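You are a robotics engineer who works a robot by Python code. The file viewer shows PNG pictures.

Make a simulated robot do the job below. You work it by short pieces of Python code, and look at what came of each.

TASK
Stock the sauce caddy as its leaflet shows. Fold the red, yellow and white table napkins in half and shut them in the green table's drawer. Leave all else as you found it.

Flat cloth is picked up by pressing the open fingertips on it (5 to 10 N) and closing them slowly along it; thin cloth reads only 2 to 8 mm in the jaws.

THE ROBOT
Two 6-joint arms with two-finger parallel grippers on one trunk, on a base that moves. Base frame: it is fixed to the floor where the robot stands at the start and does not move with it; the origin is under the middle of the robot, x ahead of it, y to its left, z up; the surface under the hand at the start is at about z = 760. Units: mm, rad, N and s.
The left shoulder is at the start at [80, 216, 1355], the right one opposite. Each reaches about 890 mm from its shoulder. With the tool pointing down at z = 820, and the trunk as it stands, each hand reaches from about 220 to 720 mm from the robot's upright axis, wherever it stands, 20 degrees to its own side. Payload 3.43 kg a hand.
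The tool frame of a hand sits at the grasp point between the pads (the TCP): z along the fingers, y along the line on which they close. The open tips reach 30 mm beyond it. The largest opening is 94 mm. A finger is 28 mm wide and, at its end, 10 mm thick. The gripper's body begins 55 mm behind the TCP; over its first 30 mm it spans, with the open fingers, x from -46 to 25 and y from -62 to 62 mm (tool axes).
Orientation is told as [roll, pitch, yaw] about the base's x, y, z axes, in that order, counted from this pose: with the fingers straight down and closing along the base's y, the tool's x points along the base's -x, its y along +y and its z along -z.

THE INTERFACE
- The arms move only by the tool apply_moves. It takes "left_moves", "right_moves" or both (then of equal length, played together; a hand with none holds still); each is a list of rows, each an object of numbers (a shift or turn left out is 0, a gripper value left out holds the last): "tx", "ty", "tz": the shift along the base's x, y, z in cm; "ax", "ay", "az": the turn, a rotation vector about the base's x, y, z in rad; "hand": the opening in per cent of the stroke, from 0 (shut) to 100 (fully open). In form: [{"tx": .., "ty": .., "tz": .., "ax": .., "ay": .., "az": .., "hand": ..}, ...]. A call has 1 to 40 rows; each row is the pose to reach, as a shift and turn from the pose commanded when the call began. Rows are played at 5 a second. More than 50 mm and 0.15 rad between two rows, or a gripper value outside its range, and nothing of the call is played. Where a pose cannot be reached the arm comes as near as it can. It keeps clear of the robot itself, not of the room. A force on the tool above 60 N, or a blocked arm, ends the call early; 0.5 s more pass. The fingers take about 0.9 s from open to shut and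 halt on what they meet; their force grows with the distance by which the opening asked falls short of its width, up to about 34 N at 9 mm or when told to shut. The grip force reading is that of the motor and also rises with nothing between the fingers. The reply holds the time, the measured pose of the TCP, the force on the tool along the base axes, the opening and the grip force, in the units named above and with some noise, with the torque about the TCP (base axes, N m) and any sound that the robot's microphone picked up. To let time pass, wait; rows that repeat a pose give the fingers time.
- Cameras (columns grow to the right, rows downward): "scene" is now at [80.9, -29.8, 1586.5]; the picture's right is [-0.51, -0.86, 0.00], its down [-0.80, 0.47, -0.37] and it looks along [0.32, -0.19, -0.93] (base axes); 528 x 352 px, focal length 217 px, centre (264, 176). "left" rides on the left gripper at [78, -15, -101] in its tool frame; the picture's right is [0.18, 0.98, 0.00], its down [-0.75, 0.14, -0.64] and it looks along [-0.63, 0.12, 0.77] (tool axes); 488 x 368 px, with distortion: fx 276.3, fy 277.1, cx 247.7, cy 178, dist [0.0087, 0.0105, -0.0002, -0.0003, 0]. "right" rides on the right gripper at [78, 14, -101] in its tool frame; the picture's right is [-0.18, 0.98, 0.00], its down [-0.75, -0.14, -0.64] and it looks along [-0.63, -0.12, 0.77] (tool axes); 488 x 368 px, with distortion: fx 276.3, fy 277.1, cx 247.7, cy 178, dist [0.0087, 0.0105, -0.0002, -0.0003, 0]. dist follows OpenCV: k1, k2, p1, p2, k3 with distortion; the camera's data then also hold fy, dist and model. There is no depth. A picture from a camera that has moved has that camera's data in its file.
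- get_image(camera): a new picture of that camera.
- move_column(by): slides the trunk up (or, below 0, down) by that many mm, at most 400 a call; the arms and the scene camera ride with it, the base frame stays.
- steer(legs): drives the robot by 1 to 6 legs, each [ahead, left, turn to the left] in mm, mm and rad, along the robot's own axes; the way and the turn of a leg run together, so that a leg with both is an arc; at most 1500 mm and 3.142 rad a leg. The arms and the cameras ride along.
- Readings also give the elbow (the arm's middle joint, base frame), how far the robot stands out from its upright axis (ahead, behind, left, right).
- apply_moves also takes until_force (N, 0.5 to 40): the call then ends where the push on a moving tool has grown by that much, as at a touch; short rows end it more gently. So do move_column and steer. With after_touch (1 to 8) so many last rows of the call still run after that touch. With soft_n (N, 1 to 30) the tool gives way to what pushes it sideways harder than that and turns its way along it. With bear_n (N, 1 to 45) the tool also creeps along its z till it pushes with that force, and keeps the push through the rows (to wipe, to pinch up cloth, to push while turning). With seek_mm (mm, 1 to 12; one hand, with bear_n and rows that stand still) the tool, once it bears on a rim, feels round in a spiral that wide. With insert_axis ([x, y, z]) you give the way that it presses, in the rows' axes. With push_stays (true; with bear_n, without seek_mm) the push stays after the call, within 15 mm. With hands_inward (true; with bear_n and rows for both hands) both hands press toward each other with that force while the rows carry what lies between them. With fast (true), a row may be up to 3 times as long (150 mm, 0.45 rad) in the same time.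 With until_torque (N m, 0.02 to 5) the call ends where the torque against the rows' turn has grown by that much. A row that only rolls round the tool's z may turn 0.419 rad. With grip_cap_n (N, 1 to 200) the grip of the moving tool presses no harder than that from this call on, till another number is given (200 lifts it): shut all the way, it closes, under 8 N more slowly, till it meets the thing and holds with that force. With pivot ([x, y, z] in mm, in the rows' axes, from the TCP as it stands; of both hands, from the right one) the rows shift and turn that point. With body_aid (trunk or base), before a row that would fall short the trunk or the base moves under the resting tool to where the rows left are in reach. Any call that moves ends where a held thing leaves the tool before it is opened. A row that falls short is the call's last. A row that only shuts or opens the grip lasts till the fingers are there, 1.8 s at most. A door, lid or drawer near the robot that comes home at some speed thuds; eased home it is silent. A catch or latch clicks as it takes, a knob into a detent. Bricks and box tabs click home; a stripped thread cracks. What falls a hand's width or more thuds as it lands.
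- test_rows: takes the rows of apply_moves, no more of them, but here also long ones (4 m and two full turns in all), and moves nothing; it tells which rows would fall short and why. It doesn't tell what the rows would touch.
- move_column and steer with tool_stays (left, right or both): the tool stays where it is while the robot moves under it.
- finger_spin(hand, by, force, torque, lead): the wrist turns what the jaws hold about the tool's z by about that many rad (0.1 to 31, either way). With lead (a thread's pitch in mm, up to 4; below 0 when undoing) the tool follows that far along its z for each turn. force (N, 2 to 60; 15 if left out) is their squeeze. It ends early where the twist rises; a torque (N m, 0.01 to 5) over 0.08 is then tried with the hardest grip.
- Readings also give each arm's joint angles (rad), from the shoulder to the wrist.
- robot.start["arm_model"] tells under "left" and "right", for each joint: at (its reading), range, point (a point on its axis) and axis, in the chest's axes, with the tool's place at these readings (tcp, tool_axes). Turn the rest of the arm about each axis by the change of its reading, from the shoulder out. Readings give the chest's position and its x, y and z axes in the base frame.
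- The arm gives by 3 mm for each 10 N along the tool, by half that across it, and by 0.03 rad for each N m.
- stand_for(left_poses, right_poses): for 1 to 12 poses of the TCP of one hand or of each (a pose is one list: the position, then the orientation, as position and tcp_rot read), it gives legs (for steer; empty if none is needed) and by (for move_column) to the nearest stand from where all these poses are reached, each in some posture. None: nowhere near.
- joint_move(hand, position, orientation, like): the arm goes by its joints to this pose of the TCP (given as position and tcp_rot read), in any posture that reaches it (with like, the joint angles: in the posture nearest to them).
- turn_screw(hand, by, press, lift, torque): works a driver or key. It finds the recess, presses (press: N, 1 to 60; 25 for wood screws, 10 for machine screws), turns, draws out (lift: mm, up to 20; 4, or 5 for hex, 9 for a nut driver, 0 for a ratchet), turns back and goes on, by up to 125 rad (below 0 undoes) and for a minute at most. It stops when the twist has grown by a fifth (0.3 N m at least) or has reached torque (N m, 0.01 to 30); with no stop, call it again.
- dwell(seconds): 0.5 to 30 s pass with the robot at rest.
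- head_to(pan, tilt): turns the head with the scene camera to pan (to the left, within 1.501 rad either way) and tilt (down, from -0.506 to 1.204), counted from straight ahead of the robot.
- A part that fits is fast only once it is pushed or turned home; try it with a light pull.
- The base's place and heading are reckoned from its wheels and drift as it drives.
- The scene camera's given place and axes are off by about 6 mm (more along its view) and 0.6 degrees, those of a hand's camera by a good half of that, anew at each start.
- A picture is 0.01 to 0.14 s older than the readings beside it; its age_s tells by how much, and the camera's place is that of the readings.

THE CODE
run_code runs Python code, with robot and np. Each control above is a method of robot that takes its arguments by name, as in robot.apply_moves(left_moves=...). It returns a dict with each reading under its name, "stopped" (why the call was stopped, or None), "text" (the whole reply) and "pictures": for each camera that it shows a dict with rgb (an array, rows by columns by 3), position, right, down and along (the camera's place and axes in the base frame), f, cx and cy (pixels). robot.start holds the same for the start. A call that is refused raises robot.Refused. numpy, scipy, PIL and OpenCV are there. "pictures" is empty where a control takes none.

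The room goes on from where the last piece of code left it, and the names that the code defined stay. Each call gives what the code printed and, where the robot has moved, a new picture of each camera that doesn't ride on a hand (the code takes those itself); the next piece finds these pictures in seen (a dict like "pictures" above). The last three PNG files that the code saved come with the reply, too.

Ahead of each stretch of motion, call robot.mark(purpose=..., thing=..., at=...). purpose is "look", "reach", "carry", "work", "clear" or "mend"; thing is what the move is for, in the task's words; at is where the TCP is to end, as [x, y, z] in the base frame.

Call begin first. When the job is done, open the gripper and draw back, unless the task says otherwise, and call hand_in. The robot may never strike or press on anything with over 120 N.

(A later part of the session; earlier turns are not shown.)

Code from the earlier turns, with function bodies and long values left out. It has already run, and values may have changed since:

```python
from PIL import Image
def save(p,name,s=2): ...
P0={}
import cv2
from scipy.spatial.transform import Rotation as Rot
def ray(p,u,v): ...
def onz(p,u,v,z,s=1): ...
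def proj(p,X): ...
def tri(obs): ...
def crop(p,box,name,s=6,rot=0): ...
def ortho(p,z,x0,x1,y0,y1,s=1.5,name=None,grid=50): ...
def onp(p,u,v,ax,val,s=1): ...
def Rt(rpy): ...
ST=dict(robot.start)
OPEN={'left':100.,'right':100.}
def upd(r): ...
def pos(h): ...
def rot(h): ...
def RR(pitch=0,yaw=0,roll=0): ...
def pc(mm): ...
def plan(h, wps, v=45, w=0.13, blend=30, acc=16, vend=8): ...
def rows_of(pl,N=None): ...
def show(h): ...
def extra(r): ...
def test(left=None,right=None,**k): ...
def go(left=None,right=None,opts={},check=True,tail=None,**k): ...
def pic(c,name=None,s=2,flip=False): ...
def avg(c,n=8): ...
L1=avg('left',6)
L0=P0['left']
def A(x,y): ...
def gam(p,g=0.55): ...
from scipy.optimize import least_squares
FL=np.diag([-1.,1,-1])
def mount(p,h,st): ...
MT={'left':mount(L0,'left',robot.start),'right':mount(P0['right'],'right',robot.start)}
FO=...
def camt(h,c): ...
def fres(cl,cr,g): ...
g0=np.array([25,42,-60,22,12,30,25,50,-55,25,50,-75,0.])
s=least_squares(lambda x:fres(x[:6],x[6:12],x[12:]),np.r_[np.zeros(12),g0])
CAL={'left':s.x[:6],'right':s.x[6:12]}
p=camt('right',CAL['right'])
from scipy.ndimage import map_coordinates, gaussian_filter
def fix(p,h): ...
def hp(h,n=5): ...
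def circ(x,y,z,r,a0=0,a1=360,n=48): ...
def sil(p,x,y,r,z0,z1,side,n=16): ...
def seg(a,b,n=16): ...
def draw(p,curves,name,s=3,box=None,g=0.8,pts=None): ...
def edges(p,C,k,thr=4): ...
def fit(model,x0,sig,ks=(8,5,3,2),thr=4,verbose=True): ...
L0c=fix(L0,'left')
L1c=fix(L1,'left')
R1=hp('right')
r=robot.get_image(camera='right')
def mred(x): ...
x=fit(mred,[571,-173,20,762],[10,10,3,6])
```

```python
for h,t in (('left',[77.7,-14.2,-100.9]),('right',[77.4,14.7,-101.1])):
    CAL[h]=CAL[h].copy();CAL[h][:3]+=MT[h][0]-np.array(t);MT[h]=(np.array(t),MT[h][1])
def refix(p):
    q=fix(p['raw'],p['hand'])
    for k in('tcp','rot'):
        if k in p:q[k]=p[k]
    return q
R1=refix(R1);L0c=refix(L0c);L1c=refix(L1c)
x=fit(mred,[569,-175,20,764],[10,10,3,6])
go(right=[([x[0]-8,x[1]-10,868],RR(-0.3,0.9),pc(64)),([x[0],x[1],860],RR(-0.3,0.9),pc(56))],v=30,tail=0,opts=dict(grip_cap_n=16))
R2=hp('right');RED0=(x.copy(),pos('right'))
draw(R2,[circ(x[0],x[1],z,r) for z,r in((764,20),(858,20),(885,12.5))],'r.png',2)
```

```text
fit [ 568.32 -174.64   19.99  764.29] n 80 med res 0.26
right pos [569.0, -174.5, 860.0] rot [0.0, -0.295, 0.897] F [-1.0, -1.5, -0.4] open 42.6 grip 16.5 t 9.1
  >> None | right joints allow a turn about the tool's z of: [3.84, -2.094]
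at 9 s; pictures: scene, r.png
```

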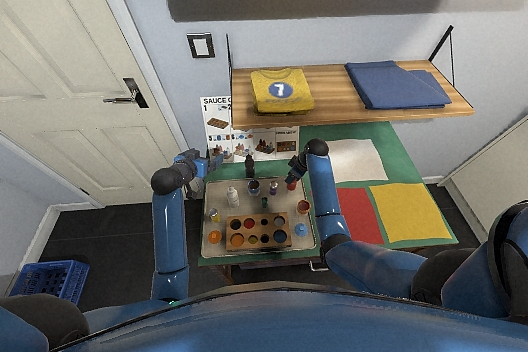

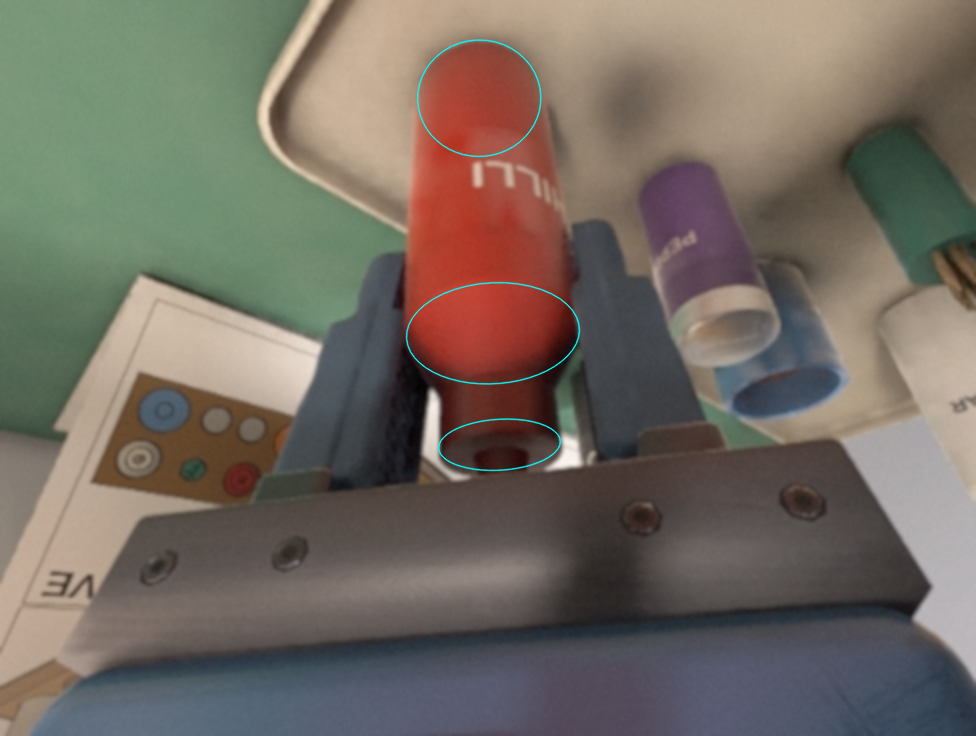

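```python
def near(p,X,Y):
    o=np.array(p['position']);return np.degrees(np.arctan2(o[1]-Y,o[0]-X))
def cylm(p,X,Y,r,zb,z0,z1,sides=(1,-1),arc=(-60,60)):
    a=near(p,X,Y);m=[(p,sil(p,X,Y,r,z0,z1,s)) for s in sides]
    if arc: m.append((p,circ(X,Y,zb,r,a+arc[0],a+arc[1],16)))
    return m
m2=lambda x:cylm(R2,*x,770,825)
print(fit(m2,[568.3,-174.6,20,764.3],[10,10,3,.3],ks=(4,3,2)))
m3=lambda x:m2(x)+mred(x)
x=fit(m3,[568.3,-174.6,20,764.3],[10,10,3,6],ks=(4,3,2))
Rw=rot('right').as_matrix()@FL
tips=[pos('right')+seg([13.2,s*21.3,29.4],[13.2,s*21.3,-30])@Rw.T for s in(1,-1)]
draw(R2,[C for p,C in m2(x)]+tips,'r.png',5,(160,0,340,240))
def mw(x):
    z=x[0];o=[]
    o+=[(L0c,circ(x[1],x[2],z,x[3],-100,110,40)),(L0c,circ(x[4],x[5],z,x[3],-85,75,30))]
    cx,cy,th=x[6:9];ex=np.array([np.cos(th),np.sin(th),0]);ey=np.array([-np.sin(th),np.cos(th),0]);c=np.array([cx,cy,z])
    o+=[(L0c,seg(c-5*ey,c-235*ey,30)),(L0c,seg(c-5*ex,c-55*ex,12)),(R1,seg(c-10*ey,c-235*ey,30))]
    return o
x=fit(mw,[792,405,73,22,405,20,438,110,-0.02],[10,10,10,3,10,10,10,10,.1],ks=(12,8,5,3,2))
draw(L0c,[C for p,C in mw(x) if p is L0c],'l.png',3,(0,0,488,140))
draw(R1,[C for p,C in mw(x) if p is R1]+[circ(402,-98,x[0],x[3])],'r1.png',4,(300,0,488,240))
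```

```text
fit [ 568.7  -174.01   20.45  764.3 ] n 51 med res 0.27
[ 568.7  -174.01   20.45  764.3 ]
fit [ 568.38 -174.48   20.16  764.53] n 127 med res 0.26
fit [797.72 407.47  70.25  21.72 406.79  19.17 442.1  104.12  -0.01] n 147 med res 0.05
at 9 s; pictures: r.png, l.png, r1.png
```

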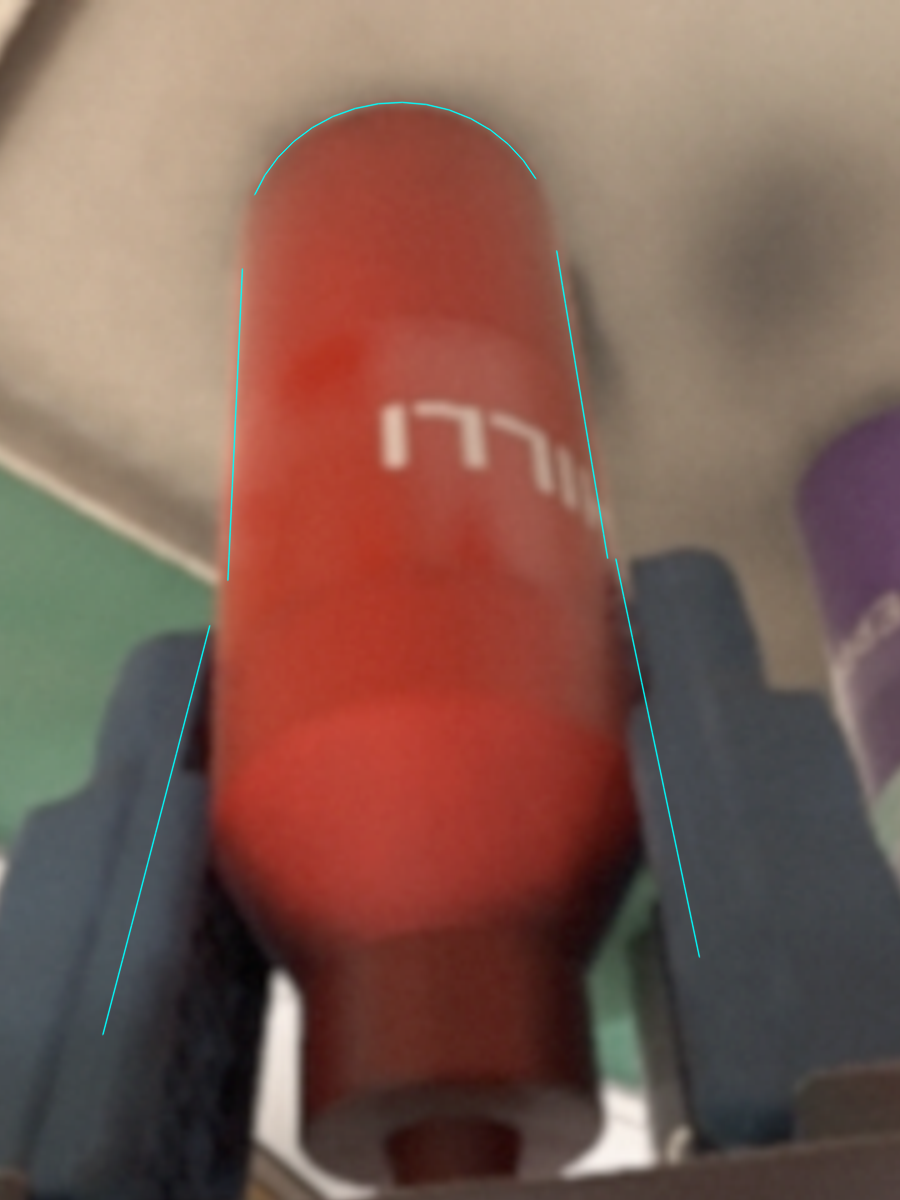

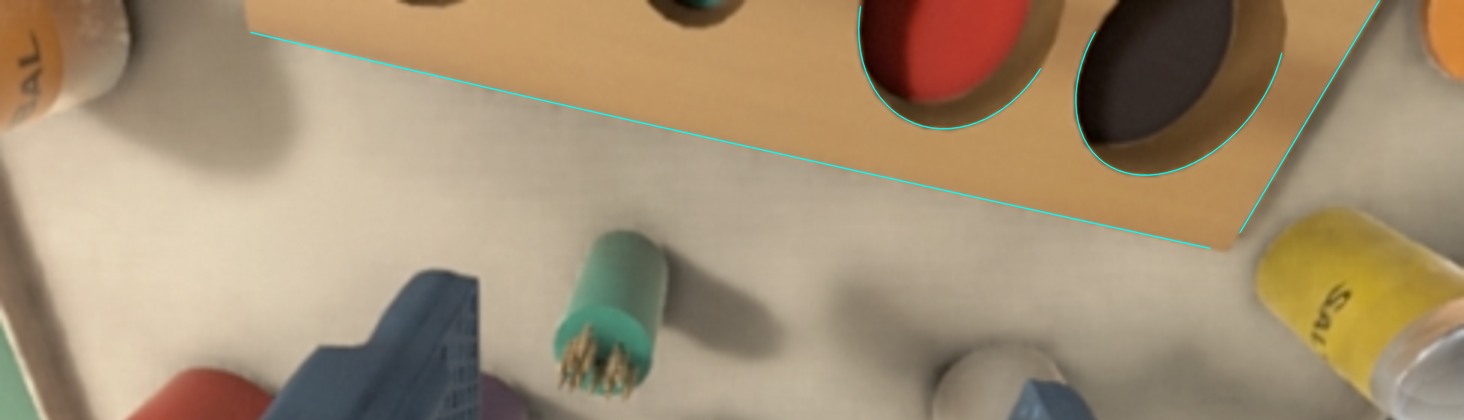

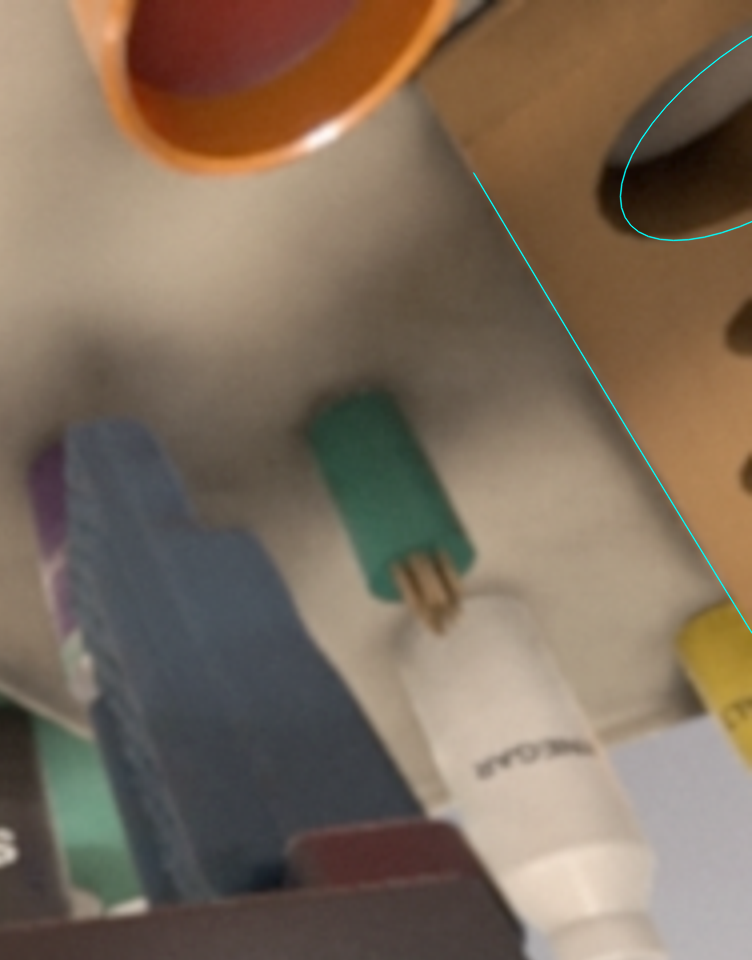

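```python
print('corner',tri([(R1,1200+466,160,4),(L0c,248,31,3)]))
robot.mark(purpose='carry',thing='red sauce bottle',at=[407,20,868])
Rr=RR(-0.3,0.9)
go(right=[([562,-170,945],Rr),([425,0,948],Rr),([407,20,912],Rr)],blend=45,v=42)
R3=hp('right')
draw(R3,[circ(407.5,70.3,797.7,21.7),circ(406.8,19.2,797.7,21.7),circ(407,20,816,21)],'r.png',3)
```

```text
corner (array([ 439.43, -132.33,  795.53]), [0.3, 0.3])
right pos [406.9, 19.4, 912.0] rot [0.0, -0.304, 0.897] F [0.7, -1.3, -2.7] open 42.6 grip 16.6 t 11.7
  >> None | right joints allow a turn about the tool's z of: [3.142, -2.618]
at 12 s; pictures: scene, r.png
```

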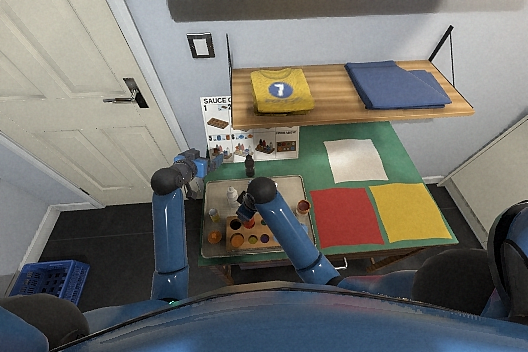

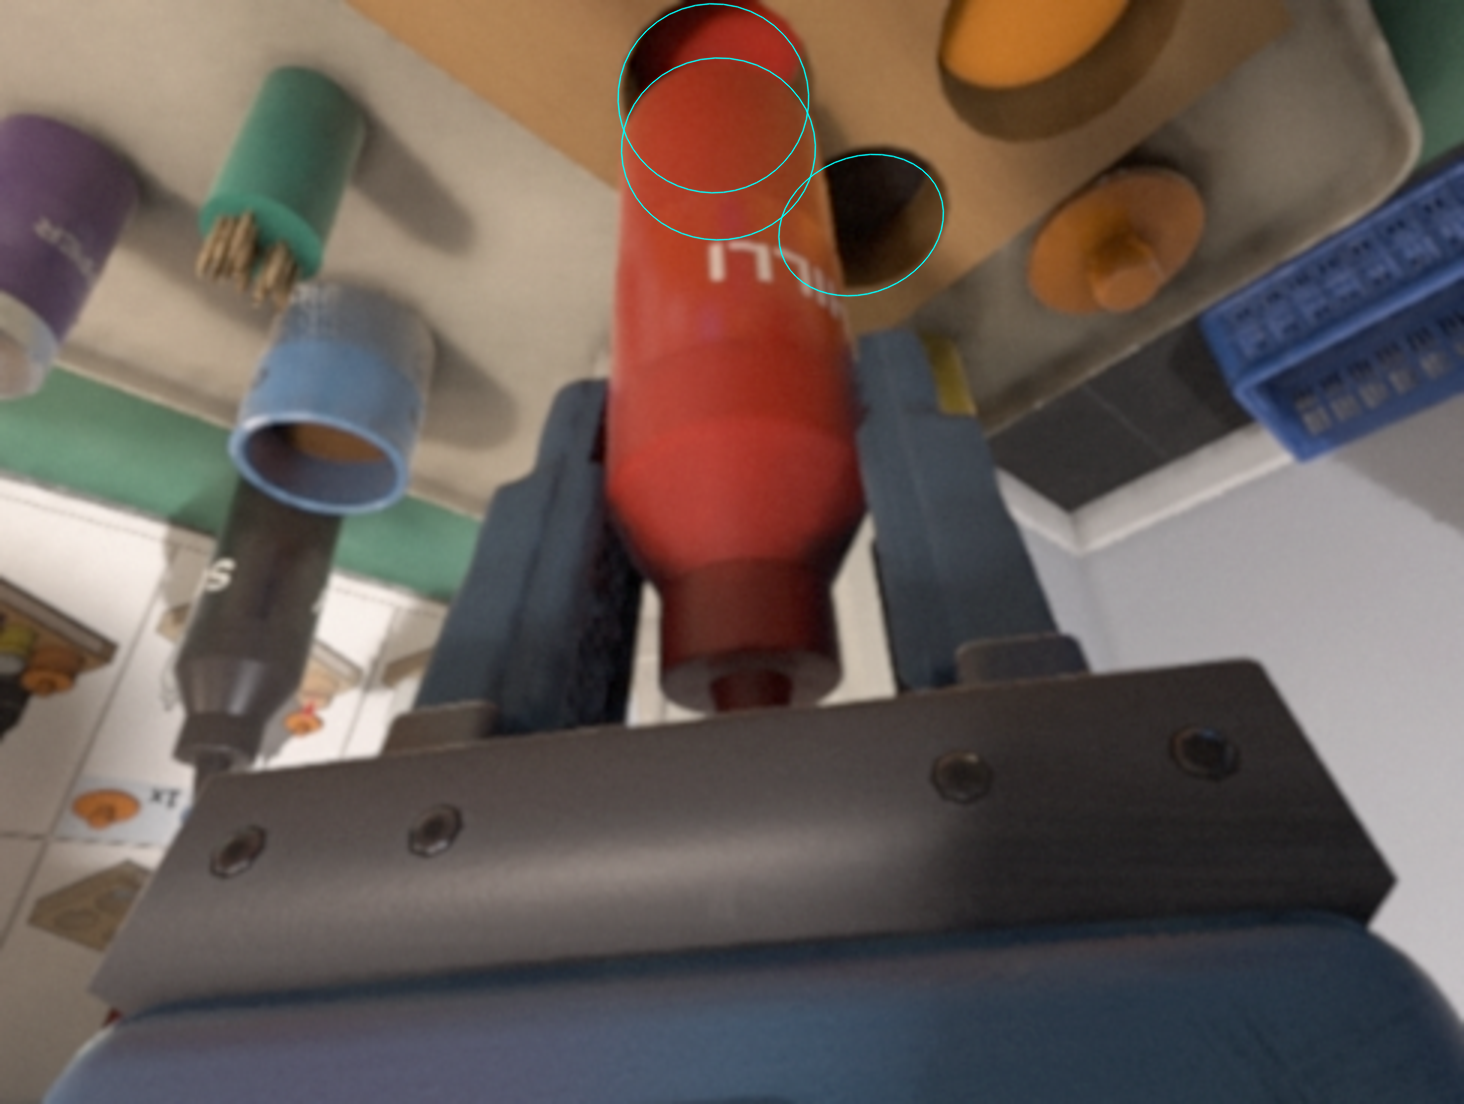

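```python
def mw2(x):
    z=x[0];o=mw(x)
    cx,cy,th=x[6:9];ex=np.array([np.cos(th),np.sin(th),0]);ey=np.array([-np.sin(th),np.cos(th),0]);c=np.array([cx,cy,z])
    o+=[(R3,circ(x[1],x[2],z,x[3],100,235,24)),(R3,circ(x[4],x[5],z,x[3],-85,-45,8)),(R3,circ(x[4],x[5],z,x[3],165,195,8)),(R3,seg(c-80*ey,c-135*ey,16)),(R3,seg(c-30*ex,c-105*ex,16))]
    return o
x=fit(mw2,[795,407.5,70.3,22,406.8,19.2,442,104,-0.01],[10,10,10,3,10,10,10,10,.1],ks=(5,3,2))
xb=fit(lambda x:cylm(R3,*x,822,875),[407,20,21,816.3],[10,10,3,.3],ks=(4,3,2))
draw(R3,[C for p,C in mw2(x) if p is R3]+[circ(x[4],x[5],x[0],x[3])]+[C for p,C in cylm(R3,*xb,822,875)],'r.png',5,(110,0,440,130))
```

```text
fit [794.03 407.38  72.01  22.38 406.64  20.34 442.57 106.51  -0.01] n 218 med res 0.26
fit [407.07  20.81  21.11 816.3 ] n 48 med res 0.25
at 12 s; pictures: r.png
```

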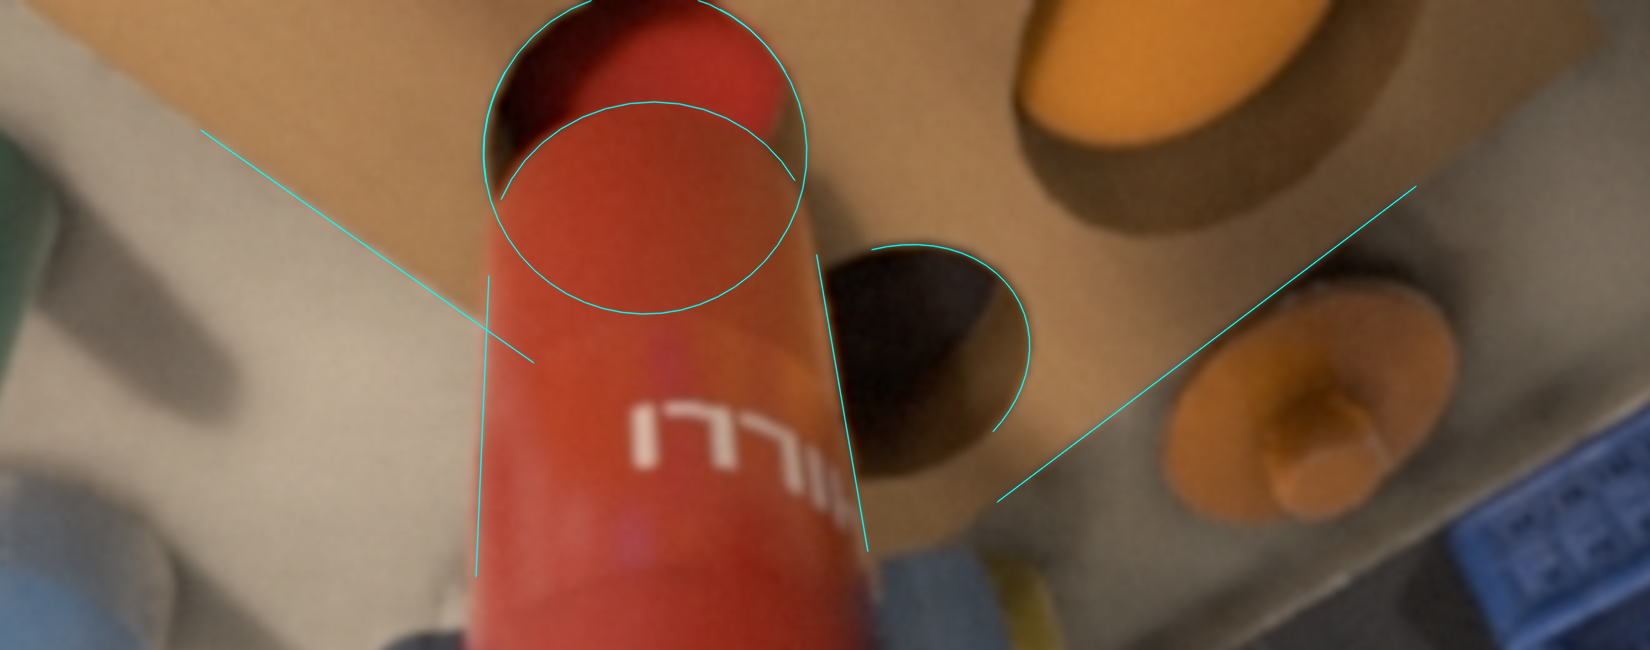

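```python
def lower(h,dxy,dz,f=6,step=5,first=8,**o):
    n=int(np.ceil(abs(dz)/step));rows=[]
    for i in range(1,n+1):
        z=dz*i/n;k=min(1,abs(z)/first)
        rows.append(dict(tx=dxy[0]*k/10,ty=dxy[1]*k/10,tz=z/10))
    r=upd(robot.apply_moves(**{h+'_moves':rows},until_force=f,**o));show(h);extra(r);return r
lower('right',(-0.45,-0.5),-50)
R4=hp('right');save(gam(R4,.8),'r.png',2)
print('bottom z',pos('right')[2]-860+764.3)
```

```text
right pos [406.8, 19.2, 868.2] rot [0.002, -0.304, 0.897] F [-0.8, -1.6, 1.1] open 42.5 grip 16.5 t 14.3
  >> stopped in row 10 (right hand): the force on the tool changed by as much as was asked; the commanded pose now lies on the row's line, as far along as the tool got | right joints allow a turn about the tool's z of: [3.316, -2.618] / stopped in row 10 (right hand): the force on the tool changed by as much as was asked; the commanded pose now lies on the row's line, as far along as the tool got
bottom z 772.5
at 14 s; pictures: scene, r.png
```

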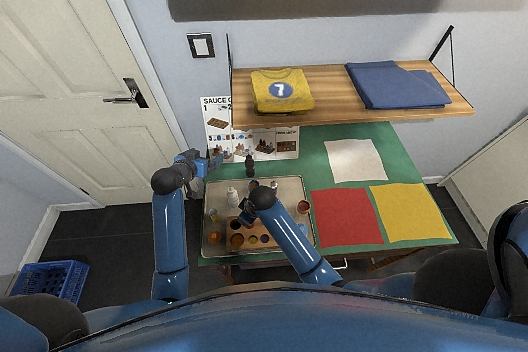

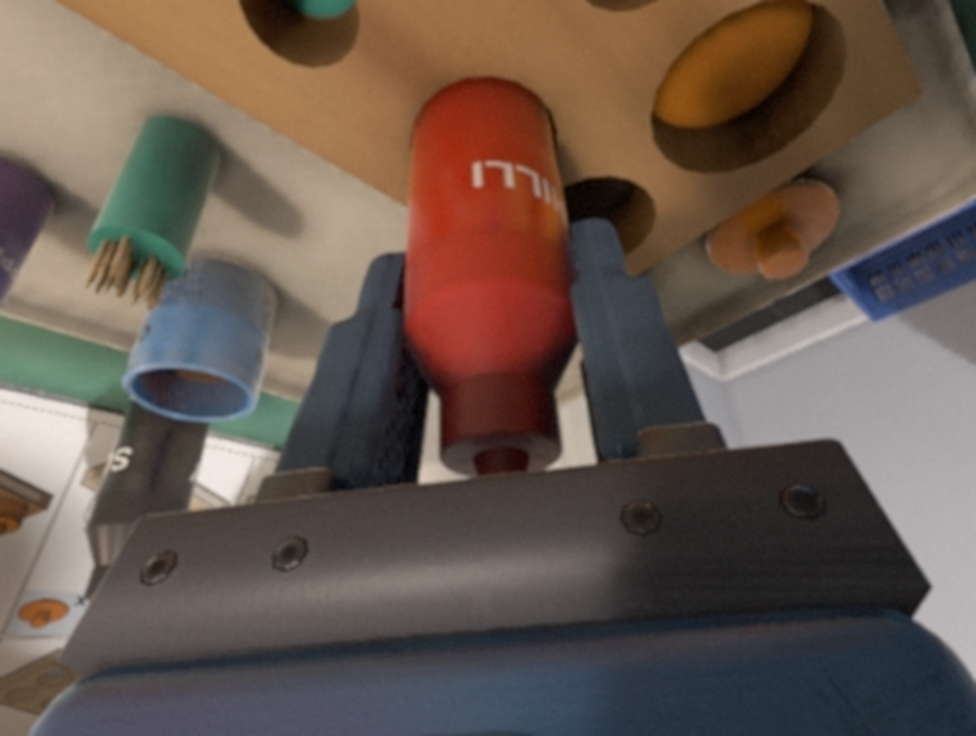

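```python
ZT=764.3;ZC=794.;ZF=772.5
# blue jar
mj=lambda x:[(p,circ(x[0],x[1],x[2],x[3],near(p,x[0],x[1])+110,near(p,x[0],x[1])+250,24)) for p in (L0c,R2,R3,R4)]+cylm(R3,x[0],x[1],x[3],ZT,795,820,arc=None)+cylm(L0c,x[0],x[1],x[3],ZT,795,820,arc=None)
xj=fit(mj,[560,-9,824,24],[10,10,10,3])
mg=lambda x:sum([cylm(p,x[0],x[1],x[2],ZT,770,808) for p in (L0c,R1,R3,R4)],[])
xg=fit(mg,[489,-49,12],[10,10,3])
mp=lambda x:cylm(R2,x[0],x[1],x[2],ZT,770,812)+cylm(R3,x[0],x[1],x[2],ZT,770,812,sides=(-1,),arc=(-60,20))
xp=fit(mp,[549,-92,15],[10,10,3])
mk=lambda x:cylm(R1,x[0],x[1],x[2],760,765,810)+cylm(R3,x[0],x[1],x[2],760,815,850,arc=None)
xk=fit(mk,[659,1,21],[10,10,1])
mwh=lambda x:cylm(R1,x[0],x[1],x[2],ZT,775,850)+cylm(L0c,x[0],x[1],x[2],ZT,770,800,sides=(1,),arc=(-30,60))
xw=fit(mwh,[511,78,21],[10,10,1])
ov=[circ(*xj),circ(xg[0],xg[1],ZT,xg[2]),circ(xg[0],xg[1],816,xg[2]),circ(xp[0],xp[1],ZT,xp[2]),circ(xp[0],xp[1],835,xp[2]),circ(xk[0],xk[1],760,xk[2]),circ(xk[0],xk[1],854,xk[2]),circ(xw[0],xw[1],ZT,xw[2]),circ(xw[0],xw[1],858,xw[2])]
draw(R3,ov,'a.png',4,(0,0,240,280));draw(R2,ov,'b.png',4,(280,30,488,240));draw(L0c,ov,'c.png',3,(0,0,488,240))
print('shelf FL',onp(L1c,*(np.array([440,393+240])),1,38,3))
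```

```text
fit [564.89 -10.19 820.22  21.15] n 148 med res 0.74
fit [488.82 -47.41  11.74] n 193 med res 0.3
fit [547.8  -90.93  15.44] n 75 med res 0.37
fit [659.73   1.72  19.86] n 82 med res 0.28
fit [509.3   77.45  21.62] n 76 med res 0.44
shelf FL [ 670.86   38.   1080.45]
at 14 s; pictures: a.png, b.png, c.png
```

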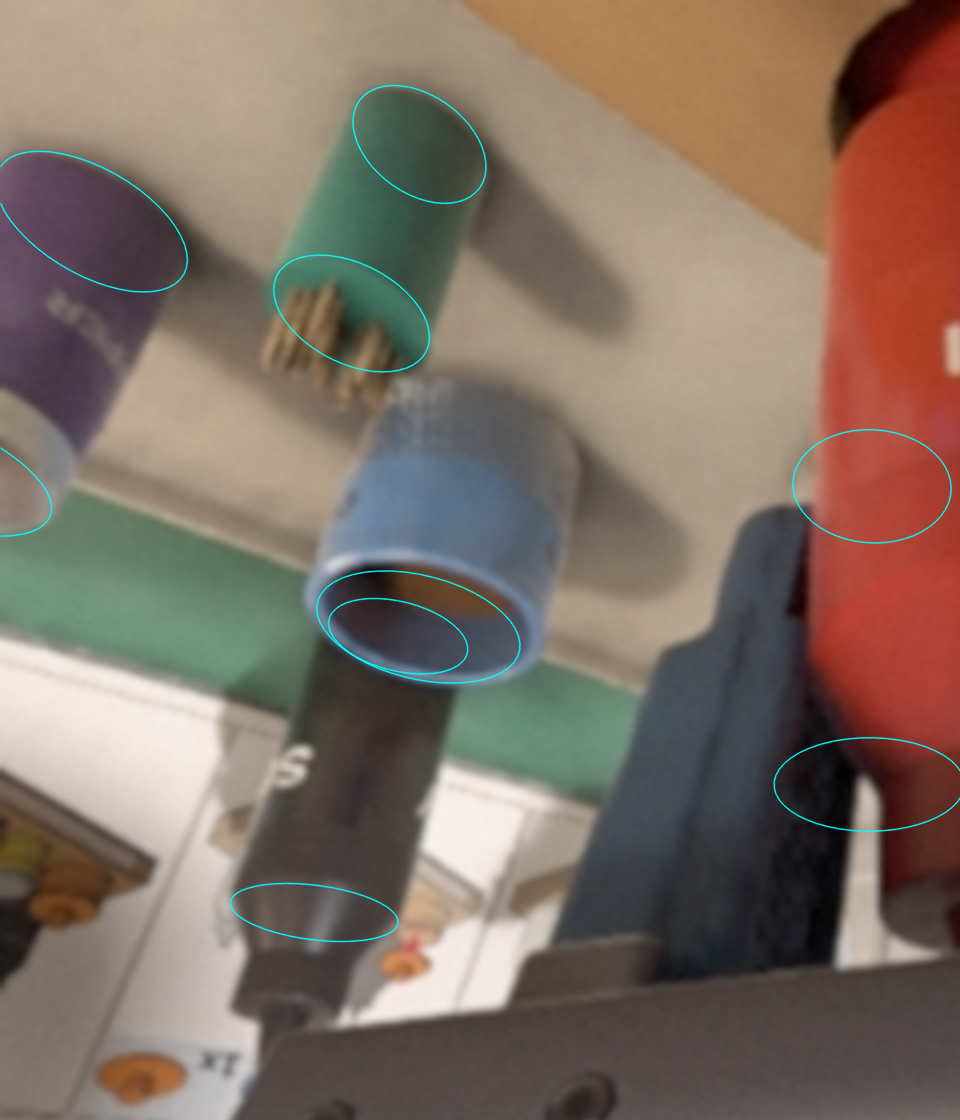

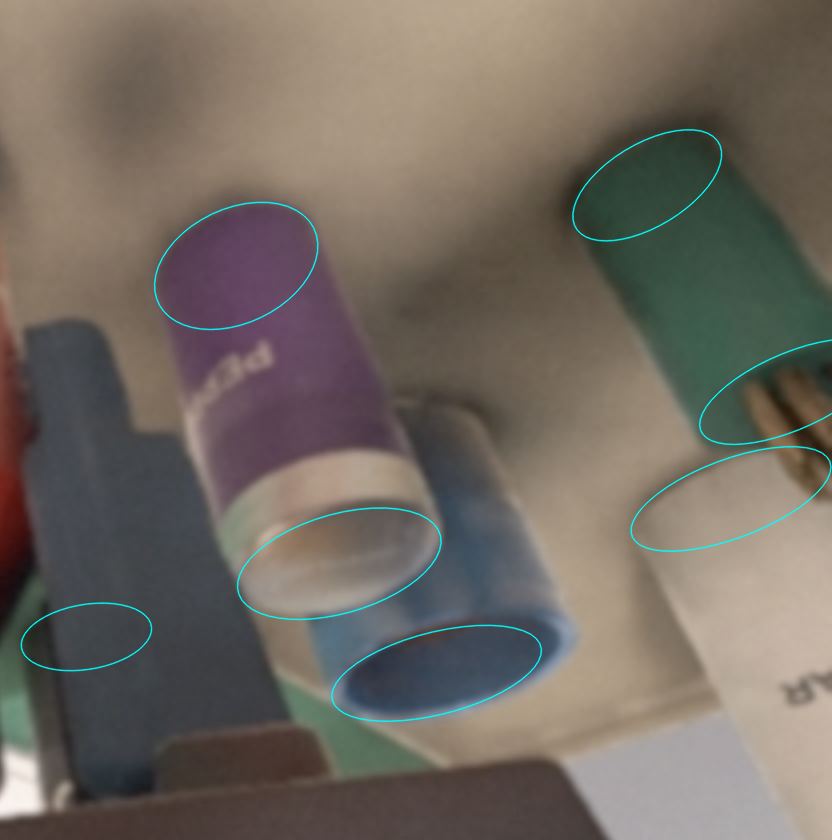

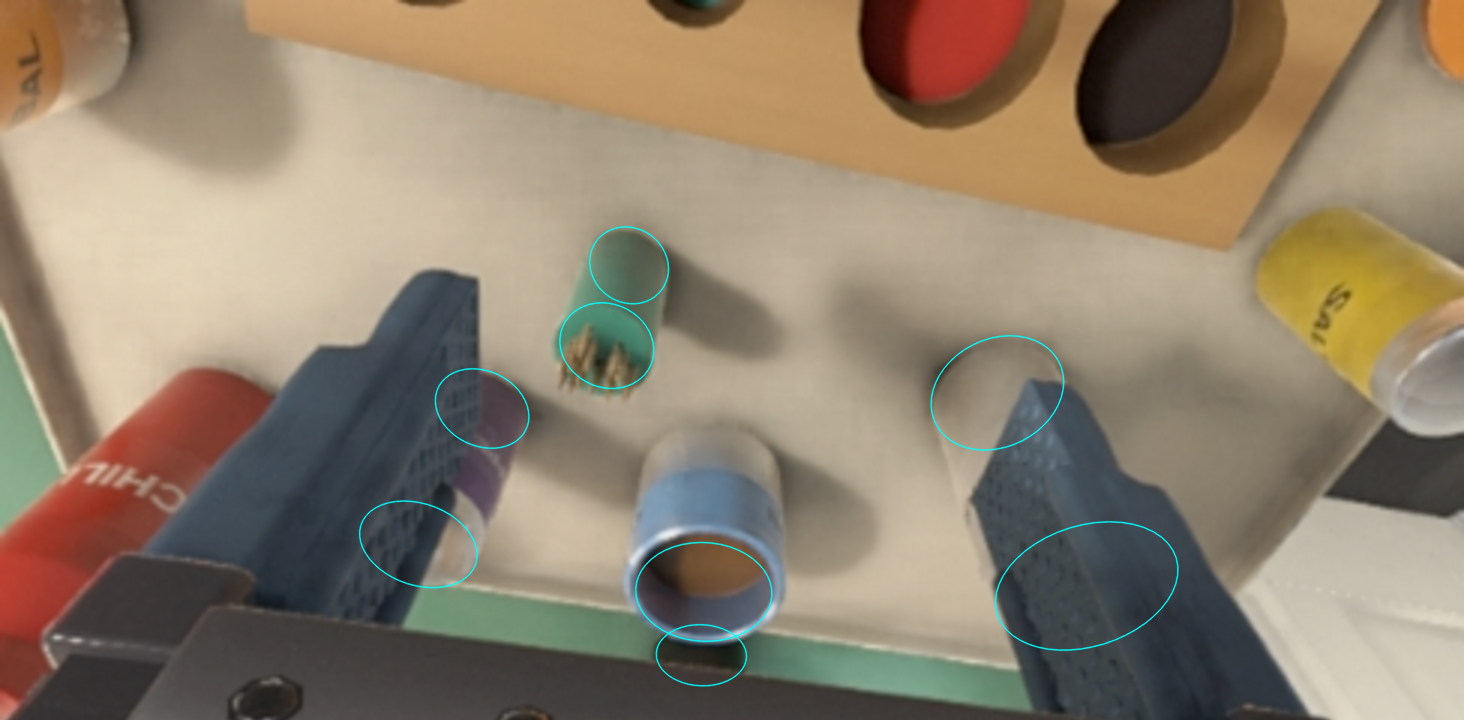

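```python
def boxpts(x,y,z,d=7):
    g=[np.linspace(a,b,max(2,int(np.ceil(abs(b-a)/d))+1)) for a,b in(x,y,z)]
    X,Y,Z=np.meshgrid(*g,indexing='ij');m=np.zeros(X.shape,bool);m[[0,-1]]=1;m[:,[0,-1]]=1;m[:,:,[0,-1]]=1
    return np.c_[X[m],Y[m],Z[m]]
def gpts(h,o):
    o/=2;P={}
    P['finger']=np.vstack([boxpts(x,(s*y[0],s*y[1]),z,4.5) for s in(1,-1) for x,y,z in(((-13.5,13.5),(o,o+9),(0,30)),((-15,15),(o,o+14),(-42,0)),((-17,17),(o,o+15),(-55,-42)))])
    w=max(48,o+15);P['body']=np.vstack([boxpts((-46,25),(-w,w),(-85,-54)),boxpts((-46,32),(-58,58),(-135,-85))])
    c=-15 if h=='left' else 15;P['cam']=boxpts((35,102),(c-24,c+24),(-128,-84))
    a=np.linspace(0,6.283,16,endpoint=False);P['wrist']=np.vstack([np.c_[r*np.cos(a),r*np.sin(a),np.full(16,z)] for z,r in((-145,40),(-165,40),(-185,43),(-205,46),(-225,41),(-240,30),(-250,8))])
    return P
def bottle(x,y,z): return [(x,y,21.3,z,z+97),(x,y,17,z+97,z+104),(x,y,13,z+104,z+122),(x,y,5,z+122,z+145)]
OB={'red':bottle(406.6,20.3,ZF),'black':bottle(659,2,760),'white':bottle(510,78,ZT),'green':[(489,-47.5,12,ZT,816),(489,-47.5,10,816,834)],'purple':[(548,-91,15.5,ZT,836)],'yellow':[(448,152,15.5,ZT,836)],'bjar':[(561,-9,25,ZT,823)],'ojar':[(445,-197,25,ZT,823)],'olid':[(376,158,26,ZT,775),(376,158,8,775,792)],'blid':[(370,-181,26,ZT,775),(370,-181,8,775,792)]}
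BX={'shelf':((608,980),(-795,42),(1072,1108)),'table':((268,960),(-780,215),(600,760)),'caddy':((308,443),(-134,107),(760,794))}
def dist(P,skip=()):
    o={}
    for n,cs in OB.items():
        if n in skip: continue
        d=[]
        for x,y,r,z0,z1 in cs:
            a=np.hypot(P[:,0]-x,P[:,1]-y)-r;b=np.maximum(z0-P[:,2],P[:,2]-z1);d.append((np.hypot(np.maximum(a,0),np.maximum(b,0))+np.minimum(np.maximum(a,b),0)).min())
        o[n]=min(d)
    for n,B in BX.items():
        if n in skip: continue
        B=np.array(B,float);q=np.maximum(B[:,0]-P,P-B[:,1]);o[n]=(np.linalg.norm(np.maximum(q,0),axis=1)+np.minimum(q.max(1),0)).min()
    if 'leaf' not in skip:
        m=(P[:,1]<190)&(P[:,1]>-240)&(P[:,2]<1040);o['leaf']=(((728-P[m,0])*.857+(P[m,2]-760)*.515).min() if m.any() else 999)
    return o
def clear(h,wps,start=None,skip=(),held=None,lim=25,**k):
    bak=dict(ST),dict(OPEN)
    if start: ST[h+'_position']=list(start[0]);ST[h+'_tcp_rot']=list(start[1].as_euler('xyz'));OPEN[h]=start[2]
    pl=plan(h,wps,**k);R0_=rot(h);ST.update(bak[0]);OPEN.update(bak[1]);best={}
    for i in np.linspace(0,len(pl['D'])-1,45).astype(int):
        d=pl['D'][i];Rw=(Rot.from_rotvec(d[3:])*R0_).as_matrix()@FL
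        G={n:P@Rw.T+d[:3] for n,P in gpts(h,pl['H'][i]*.94 if not held else 2*held[0]).items()}
        if held: G['held']=np.vstack([circ(d[0],d[1],d[2]-z,held[0],n=24) for z in np.linspace(0,held[1],8)])
        for n,P in G.items():
            for o,v in dist(P,skip).items():
                if v<best.get((n,o),(lim,))[0]: best[(n,o)]=(v,d[:3].round())
    print('; '.join(f'{n}-{o} {v:.0f} at {p}' for (n,o),(v,p) in sorted(best.items(),key=lambda t:t[1][0])) or 'clear')
Rk=RR(-0.5,-1.2)
clear('left',[([610,130,935],RR(-0.62,-0.95),pc(80)),([641,48,885],Rk,pc(70)),([659,2,851],Rk,pc(58))],blend=60)
clear('left',[([648,14,890],Rk),([605,36,935],Rk),([515,18,948],Rk),([445,66,945],Rk),([407.4,72,940],Rk),([407.4,72,900],Rk)],start=([659,2,851],Rk,pc(42)),skip=('black',),held=(21.3,91))
clear('left',[([407.4,72,864],Rk,pc(54))],start=([407.4,72,900],Rk,pc(54)),skip=('black',))
clear('right',[(None,None,pc(58)),([385,-10,905],Rr,pc(60)),([350,-190,940],RR(-0.25,1.0),pc(60))],start=(pos('right'),Rr,pc(43)))
```

```text
body-black 4 at [659.   2. 851.]; finger-black 8 at [659.   2. 851.]; wrist-shelf 23 at [659.   2. 851.]
held-table 0 at [659.   2. 851.]; held-white 4 at [483.  40. 947.]; finger-red 6 at [407.  72. 900.]; held-red 9 at [413.  71. 937.]; body-shelf 13 at [616.  29. 922.]; held-caddy 15 at [407.  72. 900.]; wrist-shelf 16 at [655.   7. 866.]; finger-white 19 at [469.  49. 946.]; held-bjar 21 at [603.  32. 931.]
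finger-red 2 at [407.  72. 889.]
finger-red -1 at [407.  19. 868.]; body-red 6 at [407.  19. 868.]
at 14 s; pictures: none, as the robot has not moved
```

```python
def release(h,o,wps,**k):
    OPEN[h]=pc(o);pl=plan(h,wps,**k);rows=[dict(hand=pc(o))]+rows_of(pl)
    t=robot.test_rows(**{h+'_moves':rows})['text']
    if 'every row is in reach' not in t: raise RuntimeError(t)
    r=upd(robot.apply_moves(**{h+'_moves':rows}));OPEN[h]=rows[-1]['hand'];show(h);extra(r);return r
robot.mark(purpose='clear',thing='red sauce bottle',at=[420,-235,935])
release('right',58,[([382,-14,915],Rr),([385,-110,940],RR(-0.35,0.8)),([420,-235,935],RR(-0.45,0.6),pc(60))],blend=50)
robot.mark(purpose='reach',thing='black sauce bottle',at=[659,2,853])
go(left=[([610,130,940],RR(-0.62,-0.95),pc(80)),([640,52,890],Rk,pc(72))],blend=60)
L2=hp('left');R5=hp('right')
draw(L2,[circ(659,2,760,21),circ(659,2,856,21),circ(659,2,881,13),circ(561,-9,822,24.5),circ(548,-91,835,15.5)],'l.png',3)
save(gam(R5,.8),'r.png',2)
```

```text
right pos [419.7, -235.5, 935.5] rot [-0.007, -0.45, 0.604] F [-1.1, -0.4, -0.5] open 60.5 grip 0.0 t 17.2
  >> None | right joints allow a turn about the tool's z of: [3.665, -2.269]
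left pos [640.0, 51.8, 889.9] rot [0.003, -0.501, -1.201] F [0.6, -0.7, 1.8] open 73.0 grip 0.1 t 19.7
  >> None | left joints allow a turn about the tool's z of: [1.92, -4.014]
at 20 s; pictures: scene, l.png, r.png
```

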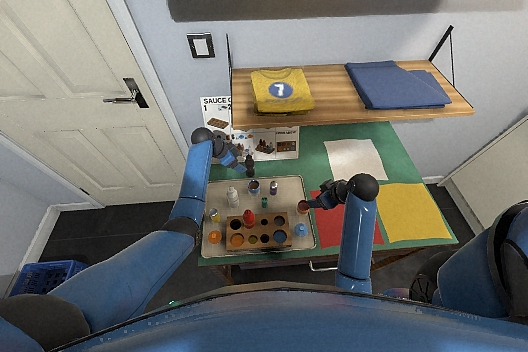

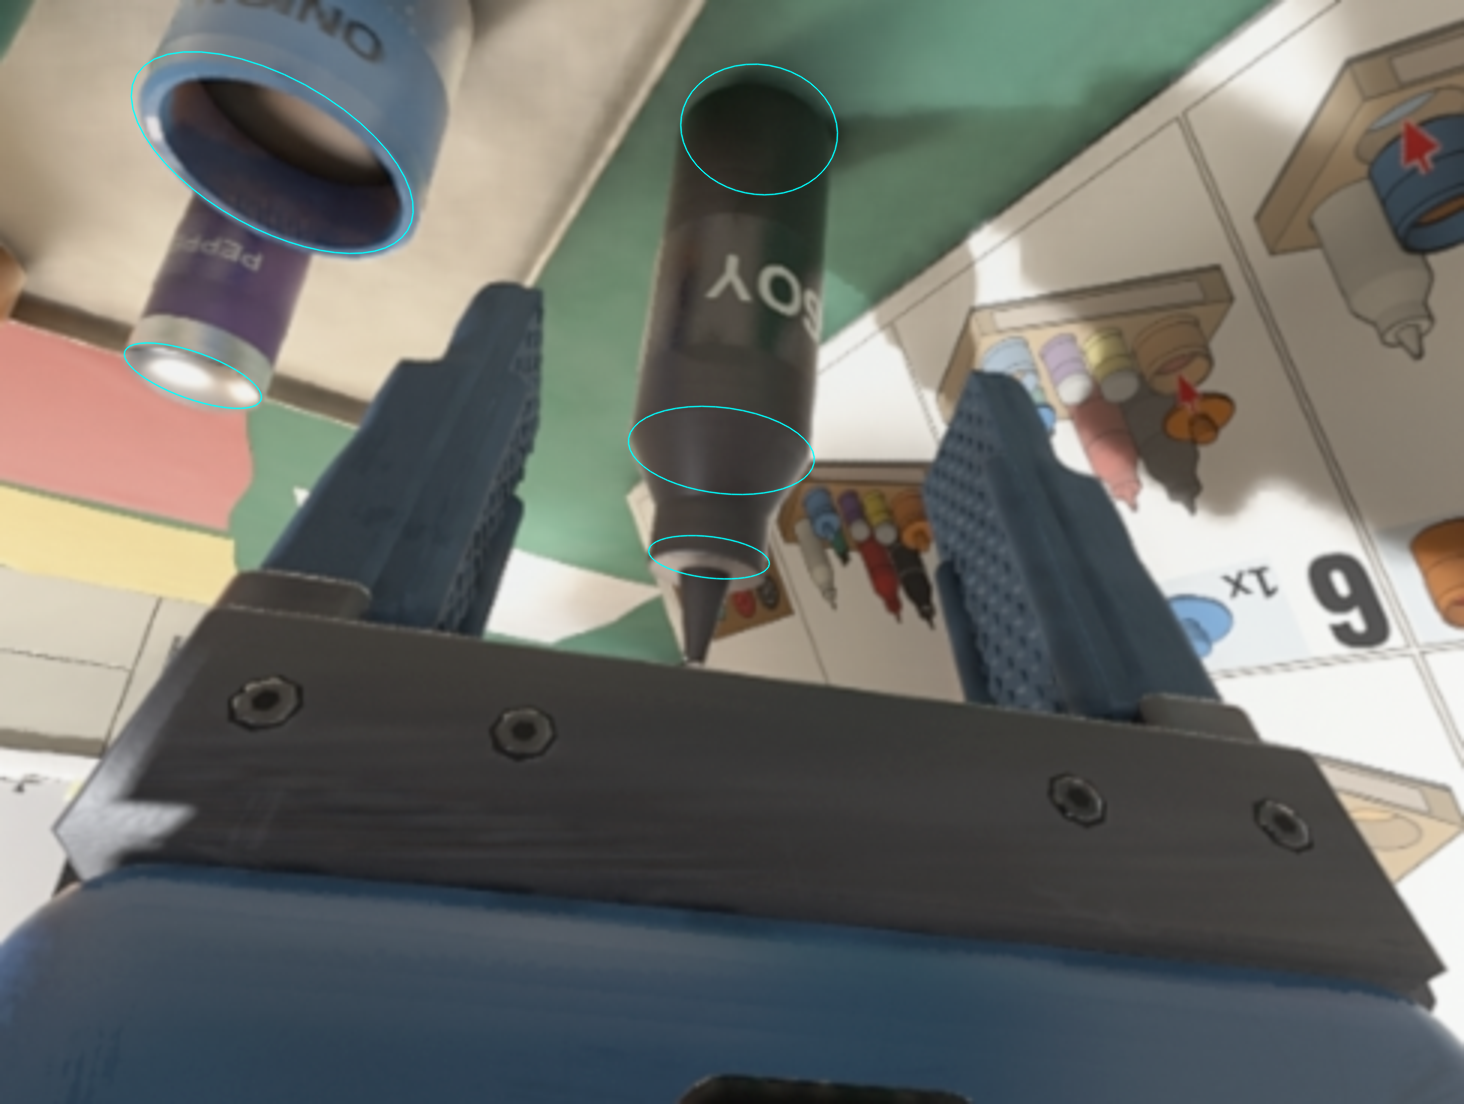

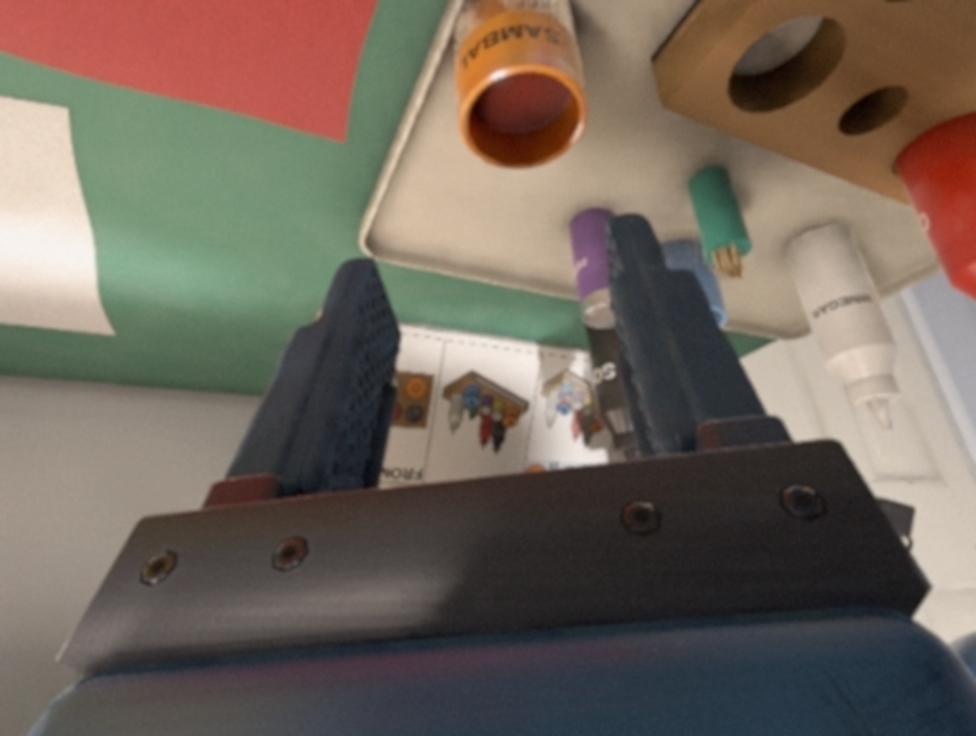

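```python
mk=lambda x:cylm(R1,*x,765,810)+cylm(R3,*x,815,850,arc=None)+cylm(L2,*x,770,848)
xk=fit(mk,[660,0,20.5,761],[10,10,2,6],ks=(6,4,3,2))
print(fit(lambda x:cylm(L2,*x,770,848),xk,[10,10,2,.3],ks=(4,3,2)))
draw(L2,[C for p,C in mk(xk) if p is L2]+[circ(xk[0],xk[1],xk[3]+121,13),circ(xk[0],xk[1],xk[3]+144,2)],'l.png',4,(170,0,330,240))
```

```text
fit [659.06   1.29  19.85 759.9 ] n 129 med res 0.31
fit [660.59  -1.75  20.38 759.91] n 52 med res 0.21
[660.59  -1.75  20.38 759.91]
at 20 s; pictures: l.png
```

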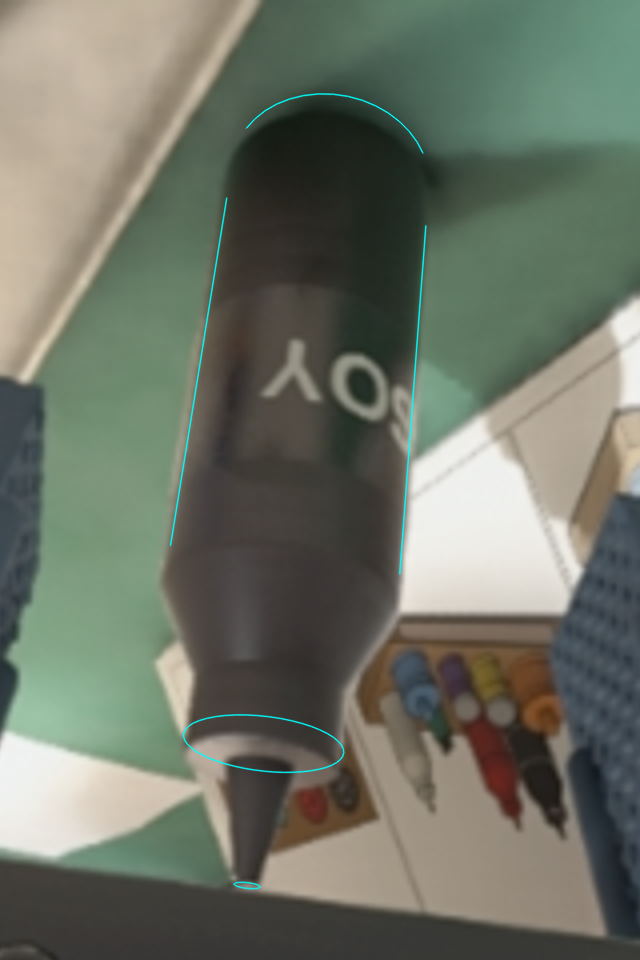

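```python
go(left=[([655,12,860],Rk,pc(64)),([659.3,1.0,854],Rk,pc(57))],v=30,tail=0,opts=dict(grip_cap_n=16))
L3=hp('left');BK0=pos('left')
xk=fit(lambda x:cylm(L3,*x,785,825,arc=None)+cylm(L2,*x,770,848,arc=None),[659.3,1,20.5,762],[10,10,2,.3],ks=(4,3,2))
draw(L3,[C for p,C in cylm(L3,659.3,1,21,762.5,770,850)]+[circ(659.3,1,883,13),circ(659.3,1,857,21)],'l.png',3)
clear('left',[([648,14,890],Rk),([600,34,935],Rk),([520,34,988],RR(-0.5,-1.35)),([440,68,982],RR(-0.5,-1.55)),([407.4,72,950],RR(-0.5,-1.55)),([407.4,72,903],RR(-0.5,-1.55))],skip=('black',),held=(21.3,92),blend=45)
```

```text
left pos [659.3, 1.2, 854.2] rot [-0.003, -0.499, -1.199] F [-0.8, -0.4, 2.2] open 41.5 grip 13.5 t 22.4
  >> None | left joints allow a turn about the tool's z of: [1.92, -4.014]
fit [660.12  -0.92  20.32 762.  ] n 65 med res 0.22
held-table 2 at [659.   1. 854.]; held-white 6 at [515.  39. 982.]; held-red 9 at [411.  72. 946.]; body-shelf 12 at [545.  34. 971.]; wrist-shelf 15 at [654.   7. 870.]; finger-red 16 at [407.  72. 903.]; held-caddy 17 at [407.  72. 903.]; held-bjar 19 at [608.  29. 926.]
at 22 s; pictures: scene, l.png
```

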